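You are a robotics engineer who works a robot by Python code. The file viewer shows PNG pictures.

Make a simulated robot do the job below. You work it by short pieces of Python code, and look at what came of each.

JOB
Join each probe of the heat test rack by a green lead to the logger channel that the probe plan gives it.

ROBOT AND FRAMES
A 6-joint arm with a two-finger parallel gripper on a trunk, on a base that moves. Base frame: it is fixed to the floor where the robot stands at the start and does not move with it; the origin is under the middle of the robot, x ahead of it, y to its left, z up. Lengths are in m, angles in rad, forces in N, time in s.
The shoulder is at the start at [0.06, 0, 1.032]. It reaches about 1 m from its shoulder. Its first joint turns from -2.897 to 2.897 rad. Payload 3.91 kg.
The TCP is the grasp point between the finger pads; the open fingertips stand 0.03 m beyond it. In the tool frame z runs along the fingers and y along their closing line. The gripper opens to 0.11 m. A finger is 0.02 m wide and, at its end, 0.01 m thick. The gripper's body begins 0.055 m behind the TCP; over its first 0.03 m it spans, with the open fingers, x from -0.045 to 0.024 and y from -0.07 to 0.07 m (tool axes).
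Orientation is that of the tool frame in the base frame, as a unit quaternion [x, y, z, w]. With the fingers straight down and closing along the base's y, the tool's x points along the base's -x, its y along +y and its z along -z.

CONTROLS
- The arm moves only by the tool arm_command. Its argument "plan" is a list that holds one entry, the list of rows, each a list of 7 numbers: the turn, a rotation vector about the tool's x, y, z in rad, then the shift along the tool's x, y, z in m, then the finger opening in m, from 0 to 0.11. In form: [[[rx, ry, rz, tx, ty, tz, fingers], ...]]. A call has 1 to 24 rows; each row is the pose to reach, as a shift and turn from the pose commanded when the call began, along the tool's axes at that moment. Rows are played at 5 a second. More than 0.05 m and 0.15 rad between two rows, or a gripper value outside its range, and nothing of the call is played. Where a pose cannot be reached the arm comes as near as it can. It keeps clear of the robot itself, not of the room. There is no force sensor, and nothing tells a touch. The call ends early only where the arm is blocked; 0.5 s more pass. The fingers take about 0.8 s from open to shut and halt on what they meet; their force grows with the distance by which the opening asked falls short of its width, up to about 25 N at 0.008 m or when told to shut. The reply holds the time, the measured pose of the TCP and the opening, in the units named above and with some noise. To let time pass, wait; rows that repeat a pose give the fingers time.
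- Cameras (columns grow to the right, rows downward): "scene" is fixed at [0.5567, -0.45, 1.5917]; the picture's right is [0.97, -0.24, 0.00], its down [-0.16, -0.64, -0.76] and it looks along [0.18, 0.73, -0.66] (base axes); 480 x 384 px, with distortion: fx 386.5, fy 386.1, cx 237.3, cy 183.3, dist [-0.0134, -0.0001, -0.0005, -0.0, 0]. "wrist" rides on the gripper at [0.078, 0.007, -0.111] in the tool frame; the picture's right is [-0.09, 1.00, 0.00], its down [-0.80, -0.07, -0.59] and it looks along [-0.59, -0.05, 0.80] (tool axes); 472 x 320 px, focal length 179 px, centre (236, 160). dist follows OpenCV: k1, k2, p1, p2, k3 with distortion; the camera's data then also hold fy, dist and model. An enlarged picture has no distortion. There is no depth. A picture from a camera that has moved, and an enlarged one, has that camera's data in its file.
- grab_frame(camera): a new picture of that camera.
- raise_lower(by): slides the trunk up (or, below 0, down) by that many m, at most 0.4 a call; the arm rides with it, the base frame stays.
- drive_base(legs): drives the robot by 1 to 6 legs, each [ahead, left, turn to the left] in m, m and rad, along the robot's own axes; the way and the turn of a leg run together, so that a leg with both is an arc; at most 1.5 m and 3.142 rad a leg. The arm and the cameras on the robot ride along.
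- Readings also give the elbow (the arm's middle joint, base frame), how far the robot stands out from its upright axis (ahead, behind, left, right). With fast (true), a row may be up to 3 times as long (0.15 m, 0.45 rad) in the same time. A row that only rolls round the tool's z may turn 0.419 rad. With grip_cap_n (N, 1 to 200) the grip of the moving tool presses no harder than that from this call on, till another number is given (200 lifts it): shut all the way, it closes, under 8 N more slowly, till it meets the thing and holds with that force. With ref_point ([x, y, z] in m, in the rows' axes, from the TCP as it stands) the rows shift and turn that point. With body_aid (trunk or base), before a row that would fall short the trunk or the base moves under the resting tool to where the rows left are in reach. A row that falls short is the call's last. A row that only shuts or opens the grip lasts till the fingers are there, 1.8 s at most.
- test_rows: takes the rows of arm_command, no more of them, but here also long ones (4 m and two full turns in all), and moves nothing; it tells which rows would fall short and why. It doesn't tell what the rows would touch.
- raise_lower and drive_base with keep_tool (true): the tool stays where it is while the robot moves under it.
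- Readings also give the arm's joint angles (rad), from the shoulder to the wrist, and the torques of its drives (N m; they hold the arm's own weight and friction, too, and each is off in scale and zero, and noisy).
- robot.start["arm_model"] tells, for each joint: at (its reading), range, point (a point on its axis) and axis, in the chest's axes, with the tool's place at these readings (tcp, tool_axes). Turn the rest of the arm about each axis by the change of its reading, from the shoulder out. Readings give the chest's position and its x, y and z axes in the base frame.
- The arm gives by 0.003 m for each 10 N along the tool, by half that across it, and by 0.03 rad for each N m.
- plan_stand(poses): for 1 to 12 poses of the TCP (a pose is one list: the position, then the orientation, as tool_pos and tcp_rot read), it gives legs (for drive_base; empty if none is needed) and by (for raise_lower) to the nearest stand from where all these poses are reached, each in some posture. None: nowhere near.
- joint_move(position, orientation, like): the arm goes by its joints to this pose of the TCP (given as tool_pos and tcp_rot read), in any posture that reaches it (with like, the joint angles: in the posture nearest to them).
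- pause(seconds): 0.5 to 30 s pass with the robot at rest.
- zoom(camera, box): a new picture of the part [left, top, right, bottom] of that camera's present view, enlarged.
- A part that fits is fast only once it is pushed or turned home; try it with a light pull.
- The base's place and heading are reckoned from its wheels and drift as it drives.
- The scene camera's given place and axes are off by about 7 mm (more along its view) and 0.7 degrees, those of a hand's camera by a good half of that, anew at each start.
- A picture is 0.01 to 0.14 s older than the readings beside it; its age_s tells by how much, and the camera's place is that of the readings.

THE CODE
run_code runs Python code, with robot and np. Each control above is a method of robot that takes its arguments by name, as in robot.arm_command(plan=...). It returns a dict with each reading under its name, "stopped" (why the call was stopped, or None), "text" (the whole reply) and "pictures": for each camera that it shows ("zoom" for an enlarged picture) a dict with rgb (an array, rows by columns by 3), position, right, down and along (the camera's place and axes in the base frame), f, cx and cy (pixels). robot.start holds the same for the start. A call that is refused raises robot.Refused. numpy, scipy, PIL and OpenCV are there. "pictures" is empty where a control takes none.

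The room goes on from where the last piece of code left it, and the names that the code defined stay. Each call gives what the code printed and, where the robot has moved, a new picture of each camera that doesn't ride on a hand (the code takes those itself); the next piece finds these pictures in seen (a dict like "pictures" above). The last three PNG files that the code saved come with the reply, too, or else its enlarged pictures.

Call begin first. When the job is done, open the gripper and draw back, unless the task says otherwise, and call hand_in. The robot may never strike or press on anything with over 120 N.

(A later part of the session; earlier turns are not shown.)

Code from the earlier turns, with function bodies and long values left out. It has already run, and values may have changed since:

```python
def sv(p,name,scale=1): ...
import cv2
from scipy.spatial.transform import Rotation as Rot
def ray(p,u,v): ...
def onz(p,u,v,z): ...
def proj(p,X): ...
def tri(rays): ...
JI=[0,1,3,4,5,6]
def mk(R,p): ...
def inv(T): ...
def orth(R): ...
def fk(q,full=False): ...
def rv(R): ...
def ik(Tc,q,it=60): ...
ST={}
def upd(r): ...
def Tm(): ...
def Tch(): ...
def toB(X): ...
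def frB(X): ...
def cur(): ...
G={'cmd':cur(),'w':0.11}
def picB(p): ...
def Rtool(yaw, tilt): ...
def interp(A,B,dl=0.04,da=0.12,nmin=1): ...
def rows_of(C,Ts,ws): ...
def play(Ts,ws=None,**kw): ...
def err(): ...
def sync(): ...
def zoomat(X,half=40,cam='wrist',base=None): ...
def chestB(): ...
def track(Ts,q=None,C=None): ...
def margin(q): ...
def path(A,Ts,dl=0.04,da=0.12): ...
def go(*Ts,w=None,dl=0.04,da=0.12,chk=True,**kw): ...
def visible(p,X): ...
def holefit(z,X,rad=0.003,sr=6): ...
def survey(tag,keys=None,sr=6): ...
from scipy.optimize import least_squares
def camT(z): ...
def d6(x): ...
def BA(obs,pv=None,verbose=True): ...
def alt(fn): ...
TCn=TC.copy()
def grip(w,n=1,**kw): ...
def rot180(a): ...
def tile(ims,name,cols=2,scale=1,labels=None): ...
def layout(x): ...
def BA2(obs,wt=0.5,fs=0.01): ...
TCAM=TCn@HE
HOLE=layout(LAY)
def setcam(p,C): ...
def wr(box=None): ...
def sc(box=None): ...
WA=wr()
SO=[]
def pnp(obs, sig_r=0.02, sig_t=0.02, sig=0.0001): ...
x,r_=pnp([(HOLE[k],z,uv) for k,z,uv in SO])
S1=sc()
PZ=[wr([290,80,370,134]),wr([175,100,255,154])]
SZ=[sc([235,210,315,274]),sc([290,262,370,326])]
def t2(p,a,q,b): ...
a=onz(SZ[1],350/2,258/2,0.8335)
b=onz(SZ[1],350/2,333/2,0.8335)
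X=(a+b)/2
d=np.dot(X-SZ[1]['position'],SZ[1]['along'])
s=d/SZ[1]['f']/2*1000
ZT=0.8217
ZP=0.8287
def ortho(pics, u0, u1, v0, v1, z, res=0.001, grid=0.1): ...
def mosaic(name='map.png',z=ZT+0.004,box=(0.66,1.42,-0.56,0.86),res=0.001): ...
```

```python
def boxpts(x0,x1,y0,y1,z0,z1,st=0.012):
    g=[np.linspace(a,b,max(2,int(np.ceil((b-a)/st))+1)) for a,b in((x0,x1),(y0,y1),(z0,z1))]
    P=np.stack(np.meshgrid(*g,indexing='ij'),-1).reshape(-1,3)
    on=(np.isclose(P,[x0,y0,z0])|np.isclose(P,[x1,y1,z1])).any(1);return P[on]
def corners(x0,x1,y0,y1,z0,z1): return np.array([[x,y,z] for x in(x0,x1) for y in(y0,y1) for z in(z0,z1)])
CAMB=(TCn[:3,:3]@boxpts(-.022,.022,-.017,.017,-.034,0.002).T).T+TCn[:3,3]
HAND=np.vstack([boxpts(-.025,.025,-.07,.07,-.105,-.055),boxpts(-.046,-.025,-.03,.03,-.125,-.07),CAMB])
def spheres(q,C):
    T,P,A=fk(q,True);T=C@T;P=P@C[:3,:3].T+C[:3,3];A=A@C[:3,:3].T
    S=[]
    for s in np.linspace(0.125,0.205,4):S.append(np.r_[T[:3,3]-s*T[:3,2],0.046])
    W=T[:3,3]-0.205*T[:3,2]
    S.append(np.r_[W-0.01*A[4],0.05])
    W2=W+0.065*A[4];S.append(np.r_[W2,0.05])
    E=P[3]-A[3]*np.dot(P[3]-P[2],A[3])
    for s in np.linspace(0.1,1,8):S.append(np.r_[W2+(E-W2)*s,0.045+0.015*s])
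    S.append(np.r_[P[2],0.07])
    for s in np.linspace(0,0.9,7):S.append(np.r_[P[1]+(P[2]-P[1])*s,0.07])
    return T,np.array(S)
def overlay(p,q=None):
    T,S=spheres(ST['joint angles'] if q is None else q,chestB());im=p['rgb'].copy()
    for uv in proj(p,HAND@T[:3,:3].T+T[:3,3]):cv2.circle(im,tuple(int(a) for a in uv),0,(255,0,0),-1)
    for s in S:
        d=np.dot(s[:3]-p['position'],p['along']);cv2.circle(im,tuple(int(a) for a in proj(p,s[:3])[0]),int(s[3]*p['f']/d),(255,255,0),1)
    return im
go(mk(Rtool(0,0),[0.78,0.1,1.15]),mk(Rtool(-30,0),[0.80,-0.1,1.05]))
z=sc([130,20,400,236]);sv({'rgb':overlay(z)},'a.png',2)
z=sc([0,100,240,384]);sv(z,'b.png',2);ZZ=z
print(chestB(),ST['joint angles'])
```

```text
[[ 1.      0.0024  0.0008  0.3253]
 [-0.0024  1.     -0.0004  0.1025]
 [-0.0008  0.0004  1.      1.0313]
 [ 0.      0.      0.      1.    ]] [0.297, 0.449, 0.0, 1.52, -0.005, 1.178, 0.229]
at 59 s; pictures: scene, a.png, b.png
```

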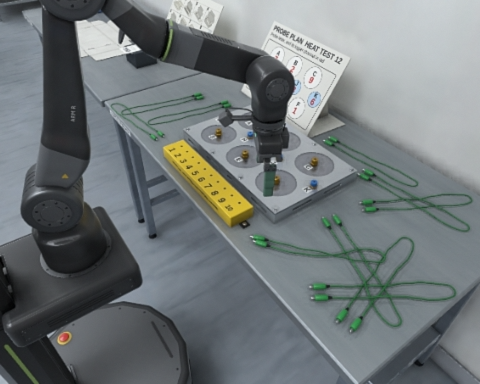

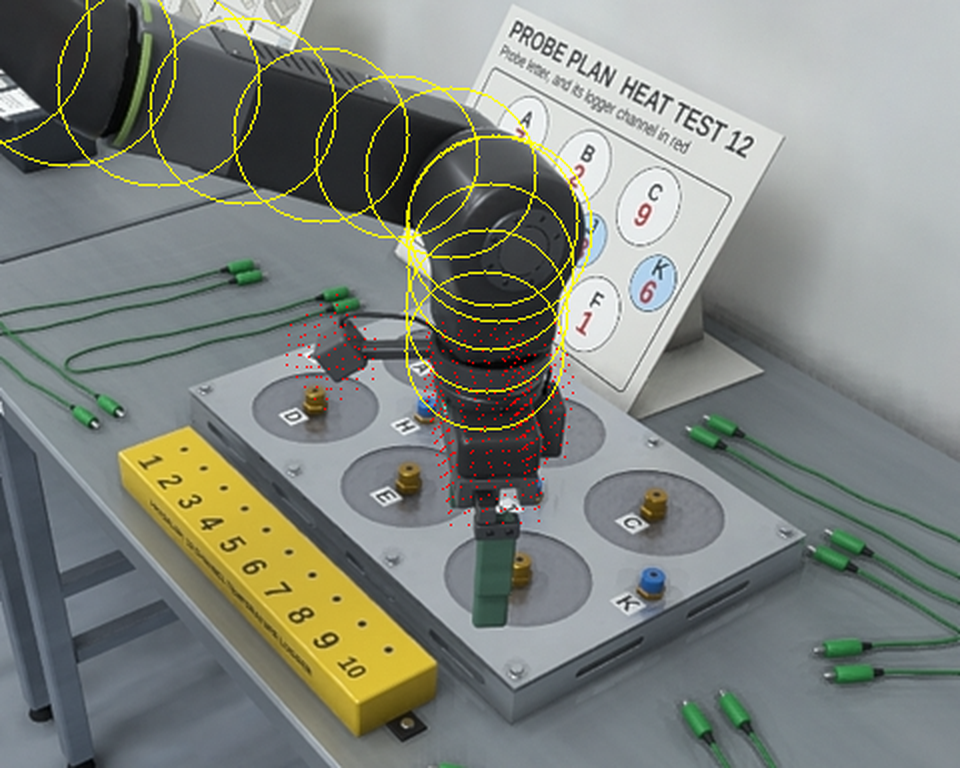

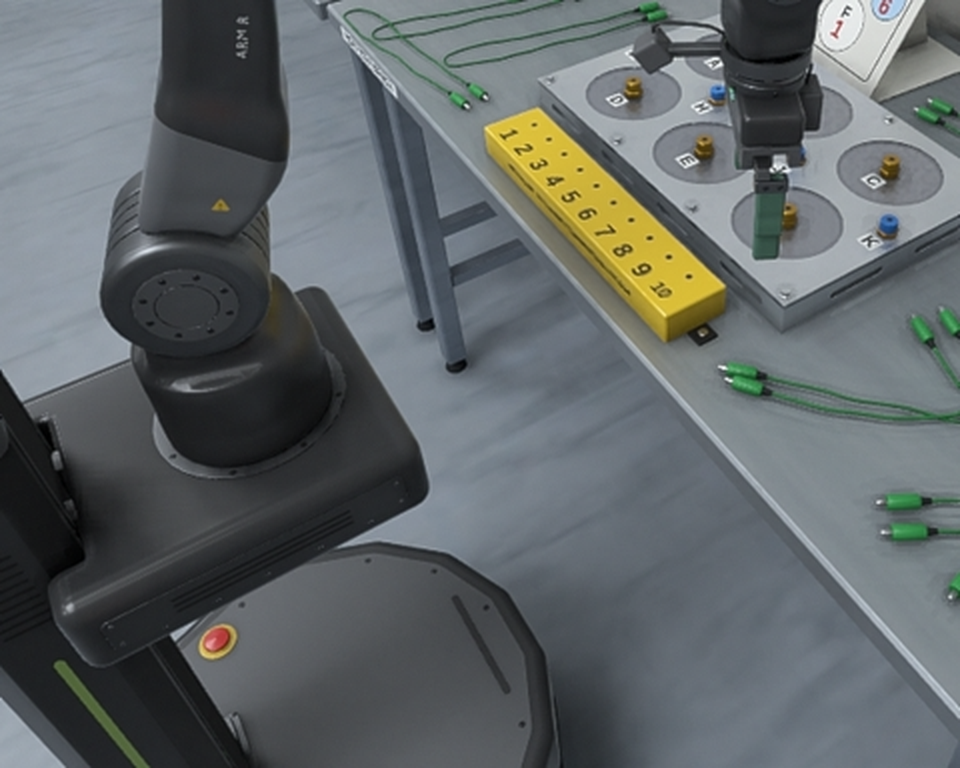

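```python
print('platform',onz(ZZ,415/2,445/2,0.851),onz(ZZ,322/2,290/2,0.851),onz(ZZ,55/2,590/2,0.851))
# rack top: corner above the known foot
def along_v(p,u,v,vv):
    o,d=ray(p,u,v);return o+d*(vv-o[1])/d[1]
print('rack top',along_v(SZ[0],480/2,48/2,-0.0835))
print('board top',along_v(S1,350,57,0.157),along_v(S1,274.5,21,0.592))
ENV=dict(table=(0.72,1.42,-0.5,2.2,0.74,ZT),rack=(0.852,1.176,-0.085,0.42,0.8,0.862),logger=(0.748,0.822,-0.03,0.365,0.8,0.861),wall=(1.43,2,-2,3,0,3),fence=(-1,2,-2,-0.96,0,3))
for i in range(6):
    ENV['board%d'%i]=(1.21+0.02*i,1.39,0.155,0.595,0.8,0.822+0.05*(i+1))
FILLED={}
def boxes(skip=()):
    B=dict(ENV)
    for k,X in HOLE.items():
        if k in skip: continue
        if k.isalpha():B['post'+k]=(X[0]-.011,X[0]+.011,X[1]-.011,X[1]+.011,0.8,X[2])
        if k in FILLED:B['plug'+k]=(X[0]-.007,X[0]+.007,X[1]-.007,X[1]+.007,0.8,X[2]+0.042)
    return B
def clear(q,C,skip=(),w=None):
    T,S=spheres(q,C);Hp=HAND
    if w is not None:
        f=np.vstack([boxpts(-.01,.01,w/2,w/2+.01,0,.03,0.006),boxpts(-.01,.01,w/2,w/2+.014,-.055,0,0.008)]);Hp=np.vstack([Hp,f,f*[1,-1,1]])
    Pp=np.vstack([np.c_[Hp@T[:3,:3].T+T[:3,3],np.zeros(len(Hp))],S])
    B=boxes(skip);names=list(B);Bx=np.array([B[n] for n in names]);lo=Bx[:,0::2];hi=Bx[:,1::2]
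    D=np.maximum(lo[None]-Pp[:,None,:3],Pp[:,None,:3]-hi[None])
    d=np.linalg.norm(np.maximum(D,0),axis=2)+np.minimum(D.max(2),0)-Pp[:,3:4]
    i,j=np.unravel_index(d.argmin(),d.shape)
    return round(float(d[i,j]),4),names[j],('hand' if i<len(Hp) else 'arm%d'%(i-len(Hp)))
def pick_pose(c,psi,theta,back=0.017,h0=0.0012,zp=None):
    # c: centre of the plug body; psi: heading of its pin; the fingers' low corner goes 'back' behind the body's front face
    R=Rtool(psi+180,-theta);a=np.array([np.cos(np.radians(psi)),np.sin(np.radians(psi)),0])
    corner=np.array([c[0],c[1],(ZP if zp is None else zp)-0.007+h0])+a*(0.015-back)
    return mk(R,corner-R@np.array([-0.01,0,0.03]))
def nominal_grip(theta,back=0.017,h0=0.0012):
    T=pick_pose([0,0,ZP],0,theta,back,h0);Ti=inv(T)
    return Ti[:3,:3]@np.array([0.015,0,ZP])+Ti[:3,3],Ti[:3,:3]@np.array([1.,0,0])   # front face centre and pin direction in the tool frame
def ins_pose(X,yaw,face,ax,h=0):
    R=Rtool(yaw,np.degrees(np.arctan2(ax[0],ax[2])))
    a=R@ax;k=np.cross(a,[0,0,-1.]);R=Rot.from_rotvec(k).as_matrix()@R
    return mk(R,np.array(X)+[0,0,h]-R@face)
QH=np.array([0,0.5,0,1.45,0,1.19,0])
def solve(T,C,seeds=None):
    Tc=inv(C)@T;W=Tc[:3,3]-0.205*Tc[:3,2];j1=-np.arctan2(W[1],W[0]-0.06);out=[]
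    for j5 in(0,1.2,-1.2):
      for j7 in(0,2.2,-2.2):
        q=QH.copy();q[0]=j1;q[4]=j5;q[6]=j7
        q,ok=ik(Tc,q,40)
        if ok and q[5]>0 and not any(np.abs(q-o).max()<0.05 for o in out):out.append(q)
      if out:break
    return out
def Cst(u,v,z,h=0): return mk(Rot.from_euler('z',h).as_matrix(),[u,v,z])
face,ax=nominal_grip(58);print(face,ax)
for st in[(0.325,0.10,1.031),(0.325,0.10,1.12),(0.42,0.1,1.12)]:
    C=Cst(*st);print(st)
    for k,yaw in[('1',0),('5',0),('10',0),('5',180),('A',0),('C',0),('D',0),('F',0),('K',0),('G',0)]:
        Q=solve(ins_pose(HOLE[k],yaw,face,ax),C);print('  ',k,yaw,[(q[JI].round(2),clear(q,C)) for q in Q[:1]])
```

```text
platform [ 0.4899 -0.0257  0.851 ] [0.491  0.2079 0.851 ] [0.2058 0.0036 0.851 ]
rack top [ 0.8554 -0.0835  0.8607]
board top [1.3355 0.157  1.0921] [1.38   0.592  1.0789]
[ 0.0039 -0.      0.0413] [ 0.5299 -0.      0.848 ]
(0.325, 0.1, 1.031)
   1 0 [(array([-0.62,  0.66,  2.1 , -1.85,  0.33,  2.41]), (0.0719, 'logger', 'hand'))]
   5 0 []
   10 0 [(array([ 0.2 ,  0.55,  1.98,  0.98,  0.12, -1.14]), (0.0714, 'logger', 'hand'))]
   5 180 [(array([-0.27,  0.89,  1.35,  0.14,  1.44, -2.93]), (0.055, 'postE', 'hand'))]
   A 0 [(array([-0.46,  0.99,  1.19, -0.5 ,  0.51,  0.84]), (0.0705, 'postH', 'hand'))]
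   C 0 [(array([ 0.03,  0.92,  1.24,  0.04,  0.43, -0.06]), (0.0705, 'postJ', 'hand'))]
   D 0 [(array([-0.53,  0.76,  1.76, -1.13,  0.3 ,  1.58]), (0.0874, 'rack', 'hand'))]
   F 0 [(array([ 0.05,  0.68,  1.72,  0.14,  0.18, -0.17]), (0.0874, 'rack', 'hand'))]
   K 0 [(array([ 0.19,  0.82,  1.4 ,  0.27,  0.38, -0.41]), (0.0706, 'postF', 'hand'))]
   G 0 [(array([-0.62,  0.92,  1.36, -0.7 ,  0.49,  1.19]), (0.0706, 'postD', 'hand'))]
(0.325, 0.1, 1.12)
   1 0 [(array([-0.54,  0.9 ,  2.06, -2.39,  0.41,  2.91]), (0.0719, 'logger', 'hand'))]
   5 0 []
   10 0 [(array([ 0.45,  0.84,  1.98,  2.26,  0.3 , -2.67]), (0.0714, 'logger', 'hand'))]
   5 180 [(array([-0.27,  1.05,  1.35,  0.15,  1.29, -2.95]), (0.055, 'postE', 'hand'))]
   A 0 [(array([-0.44,  1.13,  1.23, -0.72,  0.35,  1.07]), (0.0705, 'postH', 'hand'))]
   C 0 [(array([ 0.03,  1.07,  1.24,  0.06,  0.27, -0.09]), (0.0705, 'postK', 'hand'))]
   D 0 [(array([-0.43,  0.94,  1.77, -1.94,  0.24,  2.32]), (0.0874, 'rack', 'hand'))]
   F 0 [(array([ 0.07,  0.87,  1.66,  0.61,  0.07, -0.67]), (0.0874, 'rack', 'hand'))]
   K 0 [(array([ 0.19,  0.98,  1.39,  0.43,  0.25, -0.59]), (0.0706, 'postF', 'hand'))]
   G 0 [(array([-0.59,  1.07,  1.4 , -1.02,  0.35,  1.51]), (0.0706, 'postD', 'hand'))]
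(0.42, 0.1, 1.12)
   1 0 []
   5 0 []
   10 0 []
   5 180 [(array([-0.33,  0.95,  1.65,  0.19,  1.09, -2.95]), (0.055, 'postE', 'hand'))]
   A 0 [(array([-0.44,  1.01,  1.61, -1.51,  0.23,  1.88]), (0.0705, 'postH', 'hand'))]
   C 0 [(array([ 0.04,  0.94,  1.54,  0.21,  0.1 , -0.25]), (0.0705, 'postK', 'hand'))]
   D 0 [(array([-0.48,  0.87,  1.99, -2.3 ,  0.33,  2.74]), (0.0874, 'rack', 'hand'))]
   F 0 [(array([ 0.29,  0.78,  1.85,  1.8 ,  0.16, -2.05]), (0.0874, 'rack', 'hand'))]
   K 0 [(array([ 0.28,  0.87,  1.61,  0.89,  0.19, -1.12]), (0.0706, 'postF', 'hand'))]
   G 0 [(array([-0.63,  0.97,  1.7 , -1.56,  0.32,  2.12]), (0.0706, 'postD', 'hand'))]
at 59 s; pictures: none, as the robot has not moved
```

```python
go(mk(Rtool(0,0),[0.76,0.1,1.18]),mk(Rtool(20,0),[0.74,0.45,1.2]))
tile([sc([320,235,400,299]),sc([340,262,420,326])],'a.png',cols=1,scale=2)
tile([sc([380,175,460,239]),sc([95,85,175,149])],'b.png',cols=1,scale=2)
```

```text
at 63 s; pictures: scene, a.png, b.png
```

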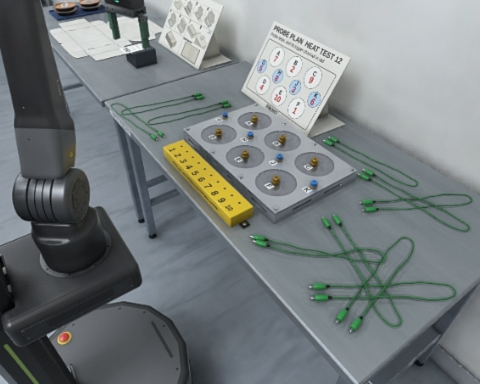

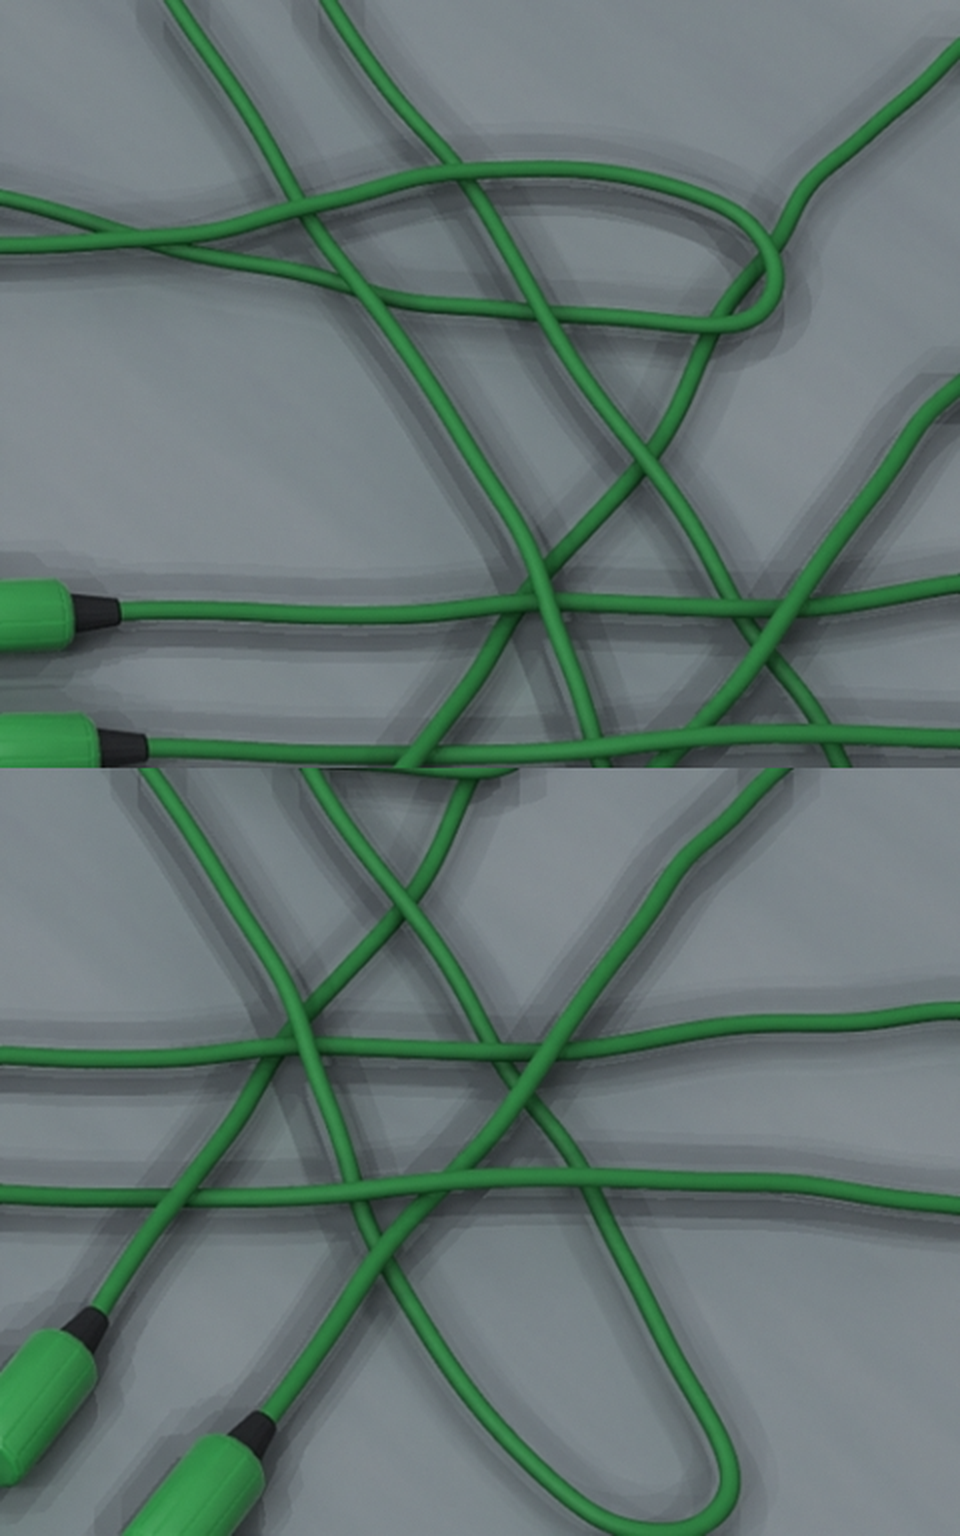

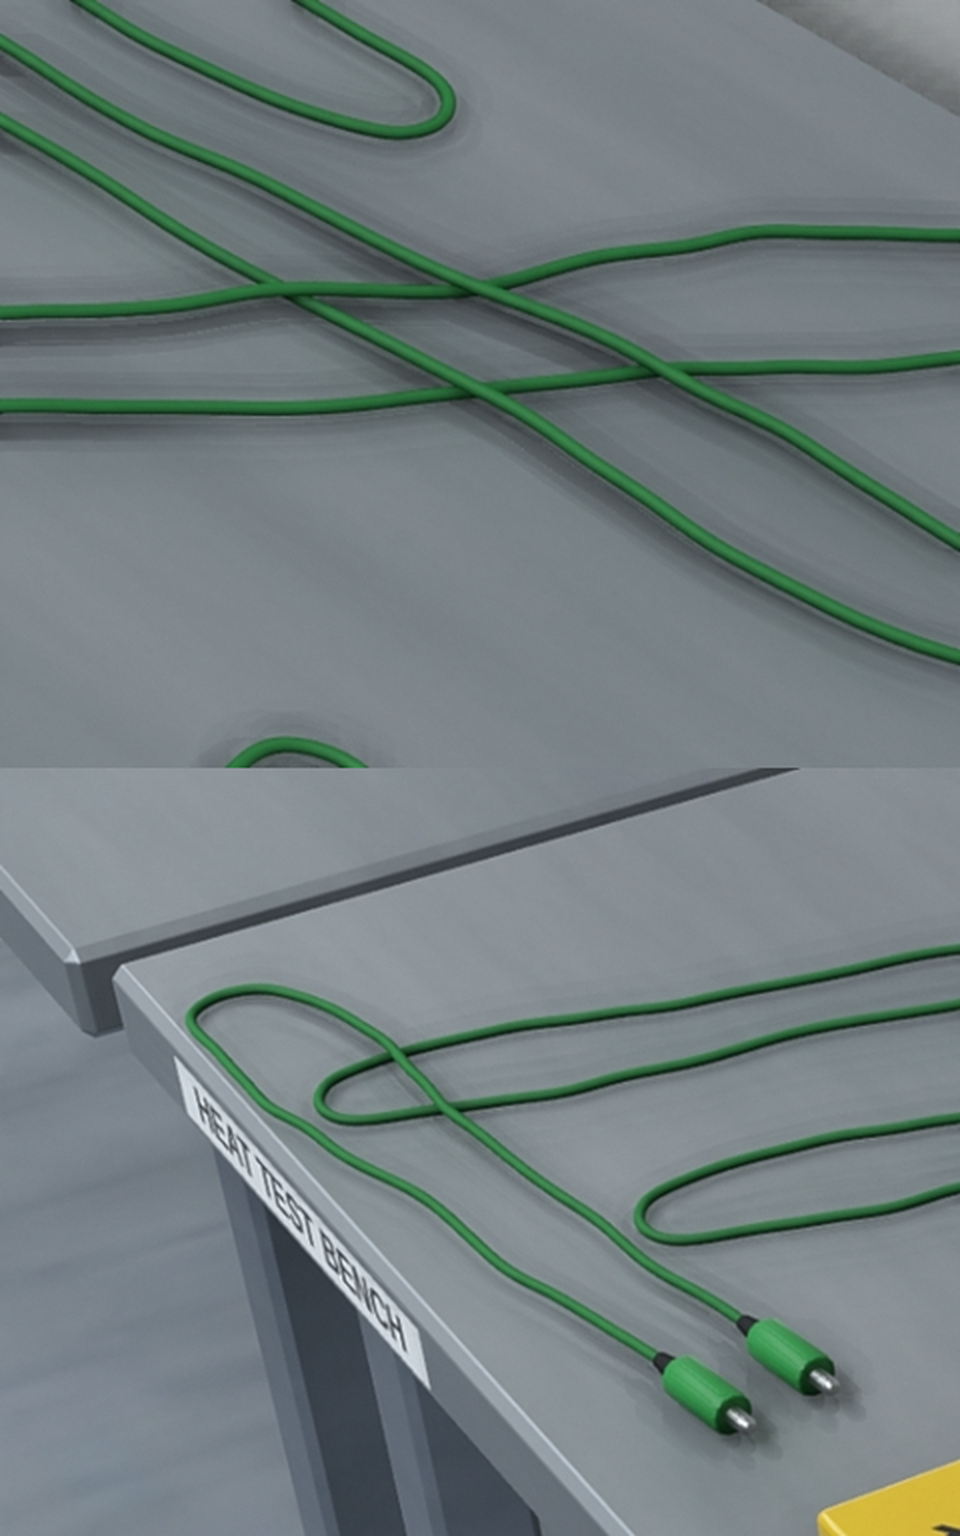

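```python
from scipy.spatial import ConvexHull
from scipy.ndimage import map_coordinates,gaussian_filter
PROF=[(0.0,0.0064),(-0.0007,0.007),(-0.0288,0.007),(-0.030,0.0058)]
def unit(a): a=np.asarray(a,float);return a/np.linalg.norm(a)
def frame(a):
    e1=unit(np.cross(a,[0.3,0.5,0.81]));return e1,np.cross(a,e1)
def rim(f,a,prof=None,n=48):
    e1,e2=frame(a);t=np.linspace(0,2*np.pi,n,endpoint=False);c=np.outer(np.cos(t),e1)+np.outer(np.sin(t),e2)
    return np.vstack([f+s*a+r*c for s,r in(prof or PROF)]),np.repeat([s for s,r in(prof or PROF)],n)
def outline(p,f,a,step=2.5,prof=None):
    P,s=rim(f,a,prof);uv=proj(p,P);h=ConvexHull(uv).vertices;X=[];N=[];Ss=[]
    L=np.linalg.norm(uv[np.roll(h,-1)]-uv[h],axis=1);cum=np.r_[0,np.cumsum(L)]
    for t in np.arange(0,cum[-1],step):
        k=np.searchsorted(cum,t,'right')-1;i,j=h[k],h[(k+1)%len(h)];w=(t-cum[k])/L[k];d=(uv[j]-uv[i])/L[k]
        X.append(P[i]*(1-w)+P[j]*w);N.append([d[1],-d[0]]);Ss.append(s[i]*(1-w)+s[j]*w)
    return np.array(X),np.array(N),np.array(Ss)
def green(p):
    if 'gr' not in p:
        r=p['rgb'].astype(float);p['gr']=gaussian_filter(r[...,1]-np.maximum(r[...,0],r[...,2]),0.6);p['gn']=p['gr']/(gaussian_filter(r[...,1],0.6)+15)
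    return p['gr'],p['gn']
def edges(p,f,a,srch,smin=-1,omax=0.28):
    X,N,s=outline(p,f,a);uv=proj(p,X);g,gn=green(p);t=np.arange(-srch-3,srch+3.01,0.25)
    pts=uv[:,None]+t[None,:,None]*N[:,None];c=[pts[...,1],pts[...,0]]
    V=map_coordinates(g,c,order=1,mode='nearest');Vn=map_coordinates(gn,c,order=1,mode='nearest')
    k=10;D=Vn[:,:-2*k]-Vn[:,2*k:];ok=(Vn[:,:-2*k]>0.30)&(Vn[:,2*k:]<omax);tt=t[k:-k]
    Sc=np.where(ok,D,0)*np.exp(-0.5*(tt/(srch*1.2))**2);out=[]
    for i in range(len(X)):
        j=Sc[i].argmax()
        if Sc[i,j]<0.1 or s[i]<smin:continue
        seg=Vn[i,j:j+2*k+1];vin,vout=seg[0],seg[-1]
        # chroma edge by raw greenness where it is monotone enough
        sg=np.maximum(V[i,j:j+2*k+1],0);fr=np.clip((sg-sg[-1])/max(sg[0]-sg[-1],1e-6),0,1)
        off=t[j]+np.trapezoid(fr,dx=0.25)
        out.append((X[i],N[i],uv[i]+off*N[i]))
    return out
def fitplug(pics,f,a,sig_t=(.01,.01,.01),sig_r=(.3,.3,.3),Rp=np.eye(3),srch=(14,8,4,2.5),smin=-1,omax=0.28):
    f0,a0=np.array(f,float),unit(a);x=np.zeros(6);c0=f0-0.012*a0
    def pose(x):
        a=Rot.from_rotvec(Rp@x[3:]).apply(a0);return c0+Rp@x[:3]+0.012*a,a
    for sr in srch:
        f,a=pose(x);Rx=Rot.from_rotvec(Rp@x[3:]).as_matrix()
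        E=[edges(p,f,a,sr,smin,omax) for p in pics]
        E=[(p,(np.array([e[0] for e in e_])-f)@Rx,np.array([e[1] for e in e_]),np.array([e[2] for e in e_])) for p,e_ in zip(pics,E) if len(e_)>3]
        if not E: return f0,a0,(0,9)
        def res(x):
            f,a=pose(x);Rx=Rot.from_rotvec(Rp@x[3:]).as_matrix()
            return np.concatenate([((proj(p,L@Rx.T+f)-U)*N).sum(1)/0.7 for p,L,N,U in E]+[x[:3]/sig_t,x[3:]/sig_r])
        def loss(z):
            n=len(z)-6;c=(max(sr/4,1.0))**2;rho=np.zeros((3,len(z)));rho[0]=z;rho[1]=1
            rho[0,:n]=c*np.log1p(z[:n]/c);rho[1,:n]=1/(1+z[:n]/c);rho[2,:n]=-1/c/(1+z[:n]/c)**2;return rho
        s=least_squares(res,x,loss=loss,x_scale=[.001]*3+[.05]*3,max_nfev=25);x=s.x
    f,a=pose(x);r=s.fun[:-6]*0.7
    return f,a,([len(e[1]) for e in E],round(float(np.median(np.abs(r))),2))
def drawplug(p,f,a,scale=2,col=(255,0,0),extra=()):
    im=cv2.resize(p['rgb'],None,fx=scale,fy=scale,interpolation=cv2.INTER_CUBIC)
    for prof in(None,[(0.0,0.0026),(0.0072,0.0026),(0.0088,0.0019),(0.0098,0.0004)]):
        X,N,s=outline(p,f,a,5/scale*2,prof)
        for uv in proj(p,X):cv2.circle(im,tuple(int(round(v)) for v in(uv+.5)*scale-.5),1,col,-1)
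    for X in extra: cv2.drawMarker(im,tuple(int(round(v)) for v in(proj(p,X)[0]+.5)*scale-.5),(0,255,255),0,11,1)
    return im
def hd(psi): return np.array([np.cos(np.radians(psi)),np.sin(np.radians(psi)),0])
def head(a): return float(np.degrees(np.arctan2(a[1],a[0])))
def fitflat(pics,c,psi,zp=None,srch=(16,10,6,3,2.5),sz=0.00002,omax=0.28):
    a=hd(psi);f,a,qq=fitplug(pics,np.array([c[0],c[1],ZP if zp is None else zp])+0.015*a,a,(.01,.01,sz),(1e-4,1e-4,.3),srch=srch,omax=omax)
    return f-0.015*a,head(a),qq
def scplug(c,psi):
    z=zoomat(np.array([c[0],c[1],ZP]),cam='scene',base=S1);c,psi,qq=fitflat([z],c,psi,srch=(10,6,4,2.5));return c,psi,qq,z
PL=dict(L1a=((0.767,0.478),-88),L1b=((0.797,0.481),-85),L2a=((1.105,0.517),0),L2b=((1.110,0.545),0),L3a=((1.046,0.633),-3),L3b=((1.053,0.662),-3),
 R1a=((1.248,0.107),93),R1b=((1.278,0.111),95),R2a=((1.208,-0.085),98),R2b=((1.237,-0.082),95),R3a=((1.128,-0.171),155),R3b=((1.113,-0.196),155),
 P2n=((0.972,-0.160),72),P2f=((1.005,-0.169),72),P1a=((0.782,-0.117),123),P1b=((0.789,-0.103),130),P3a=((0.797,-0.324),147),P3b=((0.813,-0.300),149),P4l=((0.805,-0.381),190),P4r=((0.814,-0.413),188))
ims=[]
for k,(c,psi) in PL.items():
    c,psi,qq,z=scplug(c,psi);PL[k]=(c,psi);print(k,c,round(psi,1),qq);ims.append(drawplug(z,c+0.015*hd(psi),hd(psi),1)[112:272,140:340])
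tile(ims,'a.png',cols=5,labels=list(PL),scale=1.3)
```

```text
L1a [0.7661 0.4734 0.8287] -84.3 ([45], 0.6)
L1b [0.7949 0.4778 0.8287] -84.0 ([44], 0.69)
L2a [1.098  0.5127 0.8287] -11.7 ([44], 0.56)
L2b [1.1046 0.5395 0.8287] -12.6 ([42], 0.75)
L3a [1.0424 0.6289 0.8287] -15.1 ([41], 0.37)
L3b [1.0493 0.6552 0.8287] -14.8 ([37], 0.42)
R1a [1.2446 0.1042 0.8287] 96.4 ([60], 0.97)
R1b [1.2731 0.1091 0.8287] 96.5 ([59], 1.0)
R2a [ 1.2034 -0.089   0.8287] 106.2 ([59], 0.69)
R2b [ 1.232  -0.0821  0.8287] 100.4 ([54], 0.78)
R3a [ 1.1223 -0.172   0.8287] 155.1 ([67], 0.66)
R3b [ 1.1068 -0.1968  0.8287] 152.4 ([70], 0.58)
P2n [ 0.9696 -0.1657  0.8287] 70.6 ([63], 0.85)
P2f [ 1.0008 -0.175   0.8287] 74.7 ([62], 0.74)
P1a [ 0.7811 -0.1206  0.8287] 121.8 ([48], 0.36)
P1b [ 0.787  -0.1043  0.8287] 130.1 ([52], 0.14)
P3a [ 0.7957 -0.3236  0.8287] 146.9 ([85], 0.71)
P3b [ 0.8127 -0.2993  0.8287] 148.6 ([82], 0.81)
P4l [ 0.8014 -0.3818  0.8287] -166.7 ([85], 0.7)
P4r [ 0.8105 -0.4134  0.8287] -169.6 ([87], 0.87)
at 63 s; pictures: a.png
```

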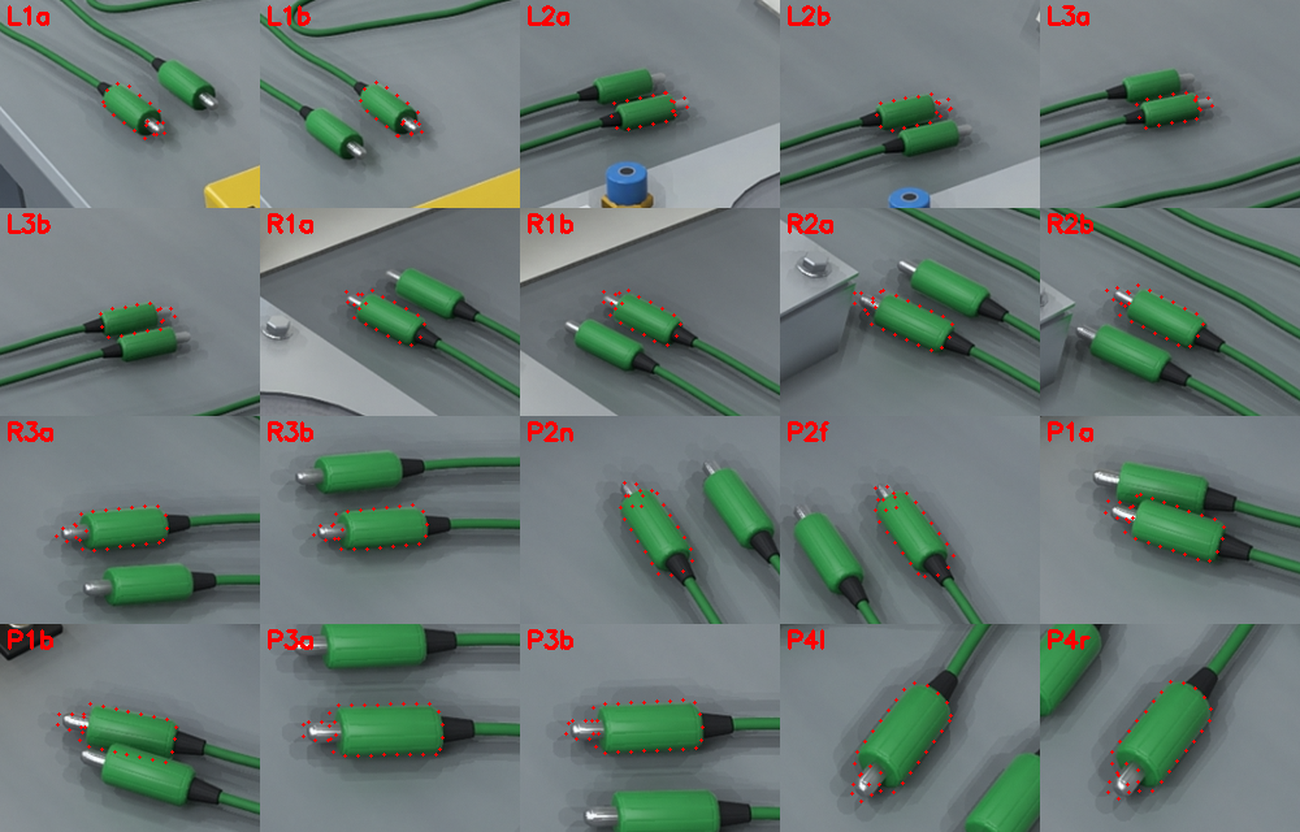

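```python
best=[]
for R in(0.0065,0.00675,0.007):
  for L in(0.027,0.028,0.029,0.030):
    PROF=[(0.0,R-0.0006),(-0.0006,R),(-L+0.001,R),(-L,R-0.0012)]
    o=[]
    for k in('P3a','P3b'):
        c,psi=PL[k];f,a,qq=fitplug([PZ[1],SZ[1]],c+0.0145*hd(psi),hd(psi),srch=(10,5,3,2.5));o.append((f.round(4),a.round(3),qq))
    print(R,L,o)
```

```text
0.0065 0.027 [(array([ 0.7855, -0.3174,  0.829 ]), array([-0.842,  0.538,  0.024]), ([101, 86], 0.45)), (array([ 0.8022, -0.2936,  0.8292]), array([-0.851,  0.525,  0.02 ]), ([99, 83], 0.35))]
0.0065 0.028 [(array([ 0.7849, -0.3168,  0.8287]), array([-0.839,  0.544,  0.005]), ([103, 88], 0.54)), (array([ 0.8016, -0.2931,  0.8289]), array([-0.85 ,  0.528,  0.005]), ([102, 86], 0.37))]
0.0065 0.029 [(array([ 0.7844, -0.3164,  0.8285]), array([-0.837,  0.547, -0.007]), ([106, 90], 0.52)), (array([ 0.801 , -0.2927,  0.8288]), array([-0.848,  0.53 , -0.004]), ([104, 88], 0.37))]
0.0065 0.03 [(array([ 0.7833, -0.3159,  0.8289]), array([-0.841,  0.541,  0.014]), ([92, 85], 0.47)), (array([ 0.8001, -0.2922,  0.829 ]), array([-0.85 ,  0.527,  0.011]), ([91, 83], 0.38))]
0.00675 0.027 [(array([ 0.7855, -0.3172,  0.8287]), array([-0.839,  0.544,  0.014]), ([102, 87], 0.14)), (array([ 0.8022, -0.2935,  0.8291]), array([-0.849,  0.528,  0.013]), ([100, 85], 0.09))]
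0.00675 0.028 [(array([ 0.7849, -0.3168,  0.8286]), array([-0.84 ,  0.543,  0.003]), ([105, 89], 0.16)), (array([ 0.8016, -0.2931,  0.8289]), array([-0.848,  0.529,  0.001]), ([103, 87], 0.1))]
0.00675 0.029 [(array([ 0.7843, -0.3164,  0.8285]), array([-0.839,  0.545, -0.002]), ([107, 91], 0.23)), (array([ 0.801 , -0.2927,  0.8288]), array([-0.848,  0.529, -0.006]), ([106, 89], 0.14))]
0.00675 0.03 [(array([ 0.7833, -0.3158,  0.8287]), array([-0.839,  0.543,  0.011]), ([90, 86], 0.23)), (array([ 0.8   , -0.2921,  0.829 ]), array([-0.849,  0.528,  0.006]), ([88, 84], 0.1))]
0.007 0.027 [(array([ 0.7855, -0.3173,  0.8288]), array([-0.839,  0.544,  0.018]), ([103, 88], 0.24)), (array([ 0.8023, -0.2934,  0.8289]), array([-0.849,  0.528,  0.017]), ([102, 86], 0.26))]
0.007 0.028 [(array([ 0.7849, -0.3169,  0.8287]), array([-0.839,  0.544,  0.007]), ([106, 90], 0.27)), (array([ 0.8017, -0.293 ,  0.8287]), array([-0.848,  0.529,  0.002]), ([104, 88], 0.26))]
0.007 0.029 [(array([ 0.7843, -0.3165,  0.8285]), array([-0.838,  0.545, -0.006]), ([108, 93], 0.29)), (array([ 0.801 , -0.2928,  0.8288]), array([-0.848,  0.53 , -0.005]), ([107, 90], 0.12))]
0.007 0.03 [(array([ 0.7832, -0.3158,  0.8288]), array([-0.84 ,  0.543,  0.013]), ([88, 85], 0.28)), (array([ 0.8   , -0.2922,  0.829 ]), array([-0.849,  0.529,  0.005]), ([88, 86], 0.12))]
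at 63 s; pictures: none, as the robot has not moved
```

```python
R_=0.0068;L_=0.0284
PROF=[(0.0,R_-0.0006),(-0.0006,R_),(-L_+0.001,R_),(-L_,R_-0.0012)]
ZT=ZP-R_
def pick_pose(c,psi,theta,back=0.016,h0=0.0012,zp=None):
    R=Rtool(psi+180,-theta);a=hd(psi)
    corner=np.array([c[0],c[1],(ZP if zp is None else zp)-R_+h0])+a*(0.015-back)
    return mk(R,corner-R@np.array([-0.01,0,0.03]))
def nominal_grip(theta,back=0.016,h0=0.0012):
    Ti=inv(pick_pose([0,0,ZP],0,theta,back,h0))
    return Ti[:3,:3]@np.array([0.015,0,ZP])+Ti[:3,3],Ti[:3,:3]@np.array([1.,0,0])
face,ax=nominal_grip(58)
def rep(T,C,w=None,skip=()):
    return [(q[JI].round(2).tolist(),clear(q,C,skip,w)) for q in solve(T,C)[:2]]
for st in[(0.325,0.10,0.90),(0.325,0.10,0.96),(0.325,0.10,1.03)]:
    C=Cst(*st);print(st)
    print('  pick',rep(pick_pose(*PL['L1a'],58),C))
    for k,yaw in[('4',0),('4',-15),('D',0),('D',-20),('D',40)]:
        print('  ',k,yaw,rep(ins_pose(HOLE[k],yaw,face,ax),C))
```

```text
(0.325, 0.1, 0.9)
  pick [([-1.09, 1.1, 0.96, -0.53, 1.96, -0.56], (0.0239, 'table', 'hand'))]
   4 0 [([-0.54, 0.26, 2.11, -0.78, 0.4, 1.21], (0.0708, 'logger', 'hand'))]
   4 -15 [([-0.61, 0.29, 2.07, -0.85, 0.57, 1.55], (0.069, 'logger', 'hand'))]
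   D 0 [([-0.59, 0.54, 1.59, -0.55, 0.6, 0.99], (0.0864, 'rack', 'hand'))]
   D -20 [([-0.65, 0.6, 1.51, -0.66, 0.82, 1.4], (0.0864, 'rack', 'hand'))]
   D 40 [([-0.43, 0.52, 1.48, 0.25, 0.62, -0.44], (0.0817, 'postE', 'hand'))]
(0.325, 0.1, 0.96)
  pick [([-1.09, 1.19, 0.97, -0.51, 1.88, -0.51], (0.0239, 'table', 'hand'))]
   4 0 [([-0.39, 0.4, 2.22, -1.59, 0.2, 1.93], (0.0708, 'logger', 'hand'))]
   4 -15 [([-0.54, 0.43, 2.16, -1.25, 0.41, 1.94], (0.069, 'logger', 'hand'))]
   D 0 [([-0.58, 0.64, 1.67, -0.72, 0.45, 1.17], (0.0864, 'rack', 'hand'))]
   D -20 [([-0.64, 0.68, 1.59, -0.77, 0.69, 1.55], (0.0864, 'rack', 'hand'))]
   D 40 [([-0.42, 0.61, 1.53, 0.31, 0.48, -0.51], (0.0817, 'postE', 'hand'))]
(0.325, 0.1, 1.03)
  pick [([-1.09, 1.3, 0.94, -0.5, 1.8, -0.46], (0.0239, 'table', 'hand'))]
   4 0 [([-0.22, 0.6, 2.19, -2.61, 0.22, 2.8], (0.0708, 'logger', 'hand'))]
   4 -15 [([-0.41, 0.62, 2.21, -1.95, 0.36, 2.56], (0.069, 'logger', 'hand'))]
   D 0 [([-0.53, 0.76, 1.76, -1.14, 0.3, 1.58], (0.0864, 'rack', 'hand'))]
   D -20 [([-0.62, 0.8, 1.65, -0.96, 0.56, 1.77], (0.0864, 'rack', 'hand'))]
   D 40 [([-0.42, 0.73, 1.55, 0.44, 0.35, -0.66], (0.0817, 'postE', 'hand'))]
at 63 s; pictures: none, as the robot has not moved
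```

```python
def up(T,h): T=T.copy();T[2,3]+=h;return T
def sh(T,d): T=T.copy();T[:3,3]+=d;return T
def audit(Ts,q=None,C=None,A=None,skip=(),w=None):
    C=chestB() if C is None else C
    P=path(G['cmd'] if A is None else A,Ts);Qs,ok=track(P,q,C)
    if not ok: return dict(ok=False,row=(len(Qs),len(P)),q=Qs[-1][JI].round(2) if Qs else None)
    cl=min(clear(q,C,skip,w) for q in Qs);Qa=np.array(Qs)
    return dict(ok=True,clear=cl,j6=round(float(np.abs(Qa[:,5]).min()),2),margin=round(float(min(margin(q) for q in Qs)),2),q=Qs[-1][JI].round(2),Q=Qs[-1])
def mv(*Ts,w=None,minc=0.008,skip=(),dl=0.03,da=0.12,**kw):
    a=audit(Ts,skip=skip,w=None)
    if not a['ok'] or a['clear'][0]<minc or a['margin']<0.01 or a['j6']<0.12: raise RuntimeError('refused by audit %s'%a)
    return go(*Ts,w=w,dl=dl,da=da,chk=False,**kw)
def settle(T,tol=0.0004,n=3):
    # closed loop on the reading, in free air only
    for i in range(n):
        G['cmd']=cur() if i else G['cmd']
        if i==0: sync()
        play([T]);e=err()
        if np.linalg.norm(e[:3])<tol*1000 and np.linalg.norm(e[3:])<0.4:break
    return e
def trunk(z,keep=True):
    by=z-ST['chest position'][2]
    if abs(by)>0.005:
        upd(robot.raise_lower(by=float(by),keep_tool=keep));sync()
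def look_flat(c,psi,zp=None,name='a.png',sz=0.00002):
    z=zoomat(np.array([c[0],c[1],ZP if zp is None else zp]));c2,psi2,qq=fitflat([z],c,psi,zp,srch=(40,25,12,6,3,2.5),sz=sz)
    print('plug',c2,round(psi2,2),qq,'shift',(c2-c)*1000)
    if name: sv({'rgb':drawplug(z,c2+0.015*hd(psi2),hd(psi2))},name)
    return c2,psi2,z
c,psi=PL['L1a'];Tp=pick_pose(c,psi,58)
mv(mk(Rtool(psi+180,-20),[0.77,0.48,1.05]),up(Tp,0.12),w=0.03)
mv(up(Tp,0.04));print(err())
c,psi,z=look_flat(c,psi)
sv(wr(),'b.png',2)
```

```text
[ 1.2341  6.0046  3.8219  0.0519  0.1278 -0.415 ]
plug [0.7651 0.4776 0.8287] -82.44 ([146], 0.56) shift [-0.9644  4.1457 -0.0068]
at 69 s; pictures: scene, a.png, b.png
```

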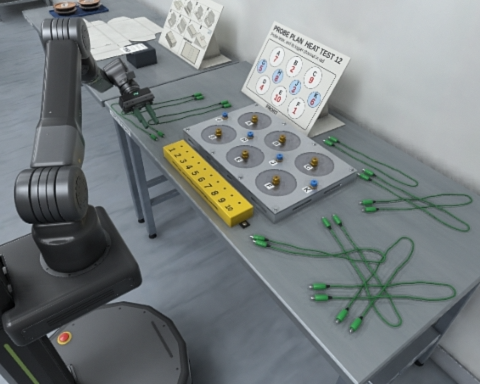

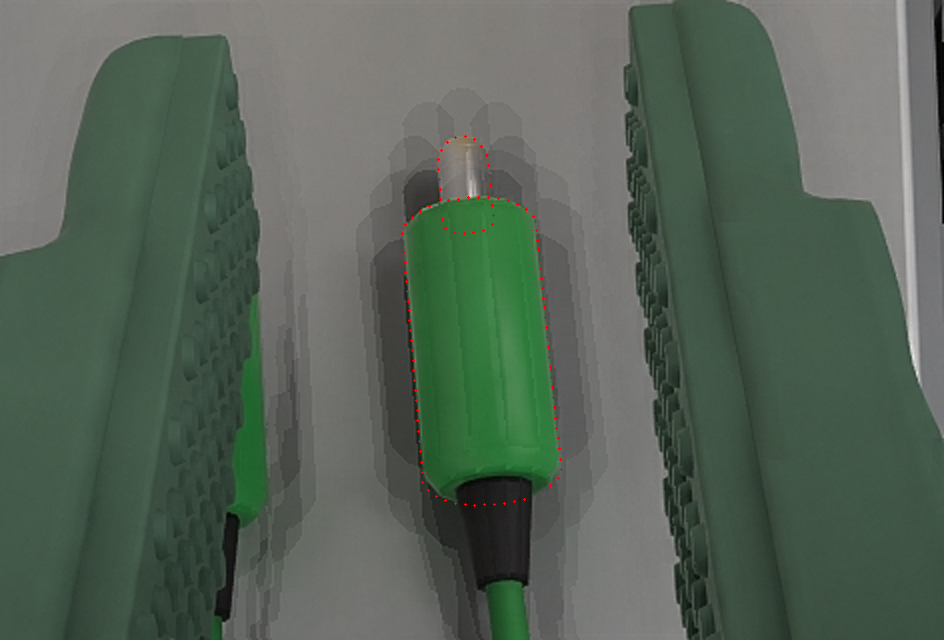

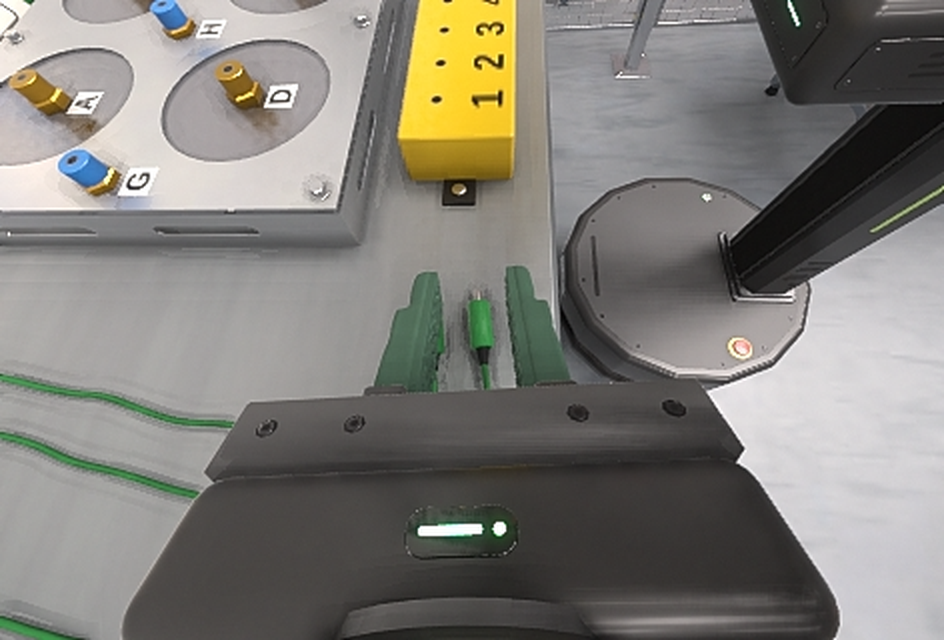

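```python
def occl(p,X):
    # hidden by own fingers/body?
    u,v=proj(p,X)[0]
    return False
def register(keys=None,sr=3.0,verbose=True,maxd=0.45,sig_r=0.003,sig_t=0.003):
    p=wr();obs=[];ks=[]
    for k in(keys or HOLE):
        X=HOLE[k]
        if k in FILLED or not visible(p,X) or np.linalg.norm(X-p['position'])>maxd:continue
        z=zoomat(X,base=p);b=holefit(z,X,sr=sr)
        if b is not None: obs.append((X,z,b[1]));ks.append(k)
    if not obs:
        print('no landmarks');return None
    x,r=pnp(obs,sig_r,sig_t,0.00006)
    C=camT(obs[0][1])@d6(x);Tt=C@inv(TCAM);c=cur()
    if verbose: print('reg',ks,'true-read',(Tt[:3,3]-c[:3,3])*1000,np.degrees(rv(Tt[:3,:3]@c[:3,:3].T)),'rms',r.std().round(3))
    return Tt
Tt=register()
Tp=pick_pose(c,psi,58)
print(settle(up(Tp,0.018)));grip(0.021)
Tt=register()
c,psi,z=look_flat(c,psi)
zz=setcam(z,Tt@TCAM);print(fitflat([zz],c,psi));print(fitflat([zz],c,psi,sz=0.01))
s=zoomat(c,cam='scene',base=S1);sv(s,'b.png',2)
```

```text
reg ['D', 'G', '1', '2', '3'] true-read [0.0695 0.2999 1.0365] [-0.0169 -0.0127  0.1448] rms 0.1
[-2.0649 -1.6659  0.2219  0.2655 -0.0715 -0.4052]
reg ['D', '1', '2'] true-read [ 1.8164 -0.0228  0.6138] [-0.2807 -0.0324  0.146 ] rms 0.013
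plug [0.7646 0.4779 0.8287] -82.55 ([161], 0.58) shift [-0.5604  0.3279 -0.0015]
(array([0.7665, 0.4776, 0.8287]), -82.59619607565898, ([165], 0.63))
(array([0.7668, 0.476 , 0.8254]), -82.60738744299805, ([162], 0.11))
at 71 s; pictures: scene, a.png, b.png
```

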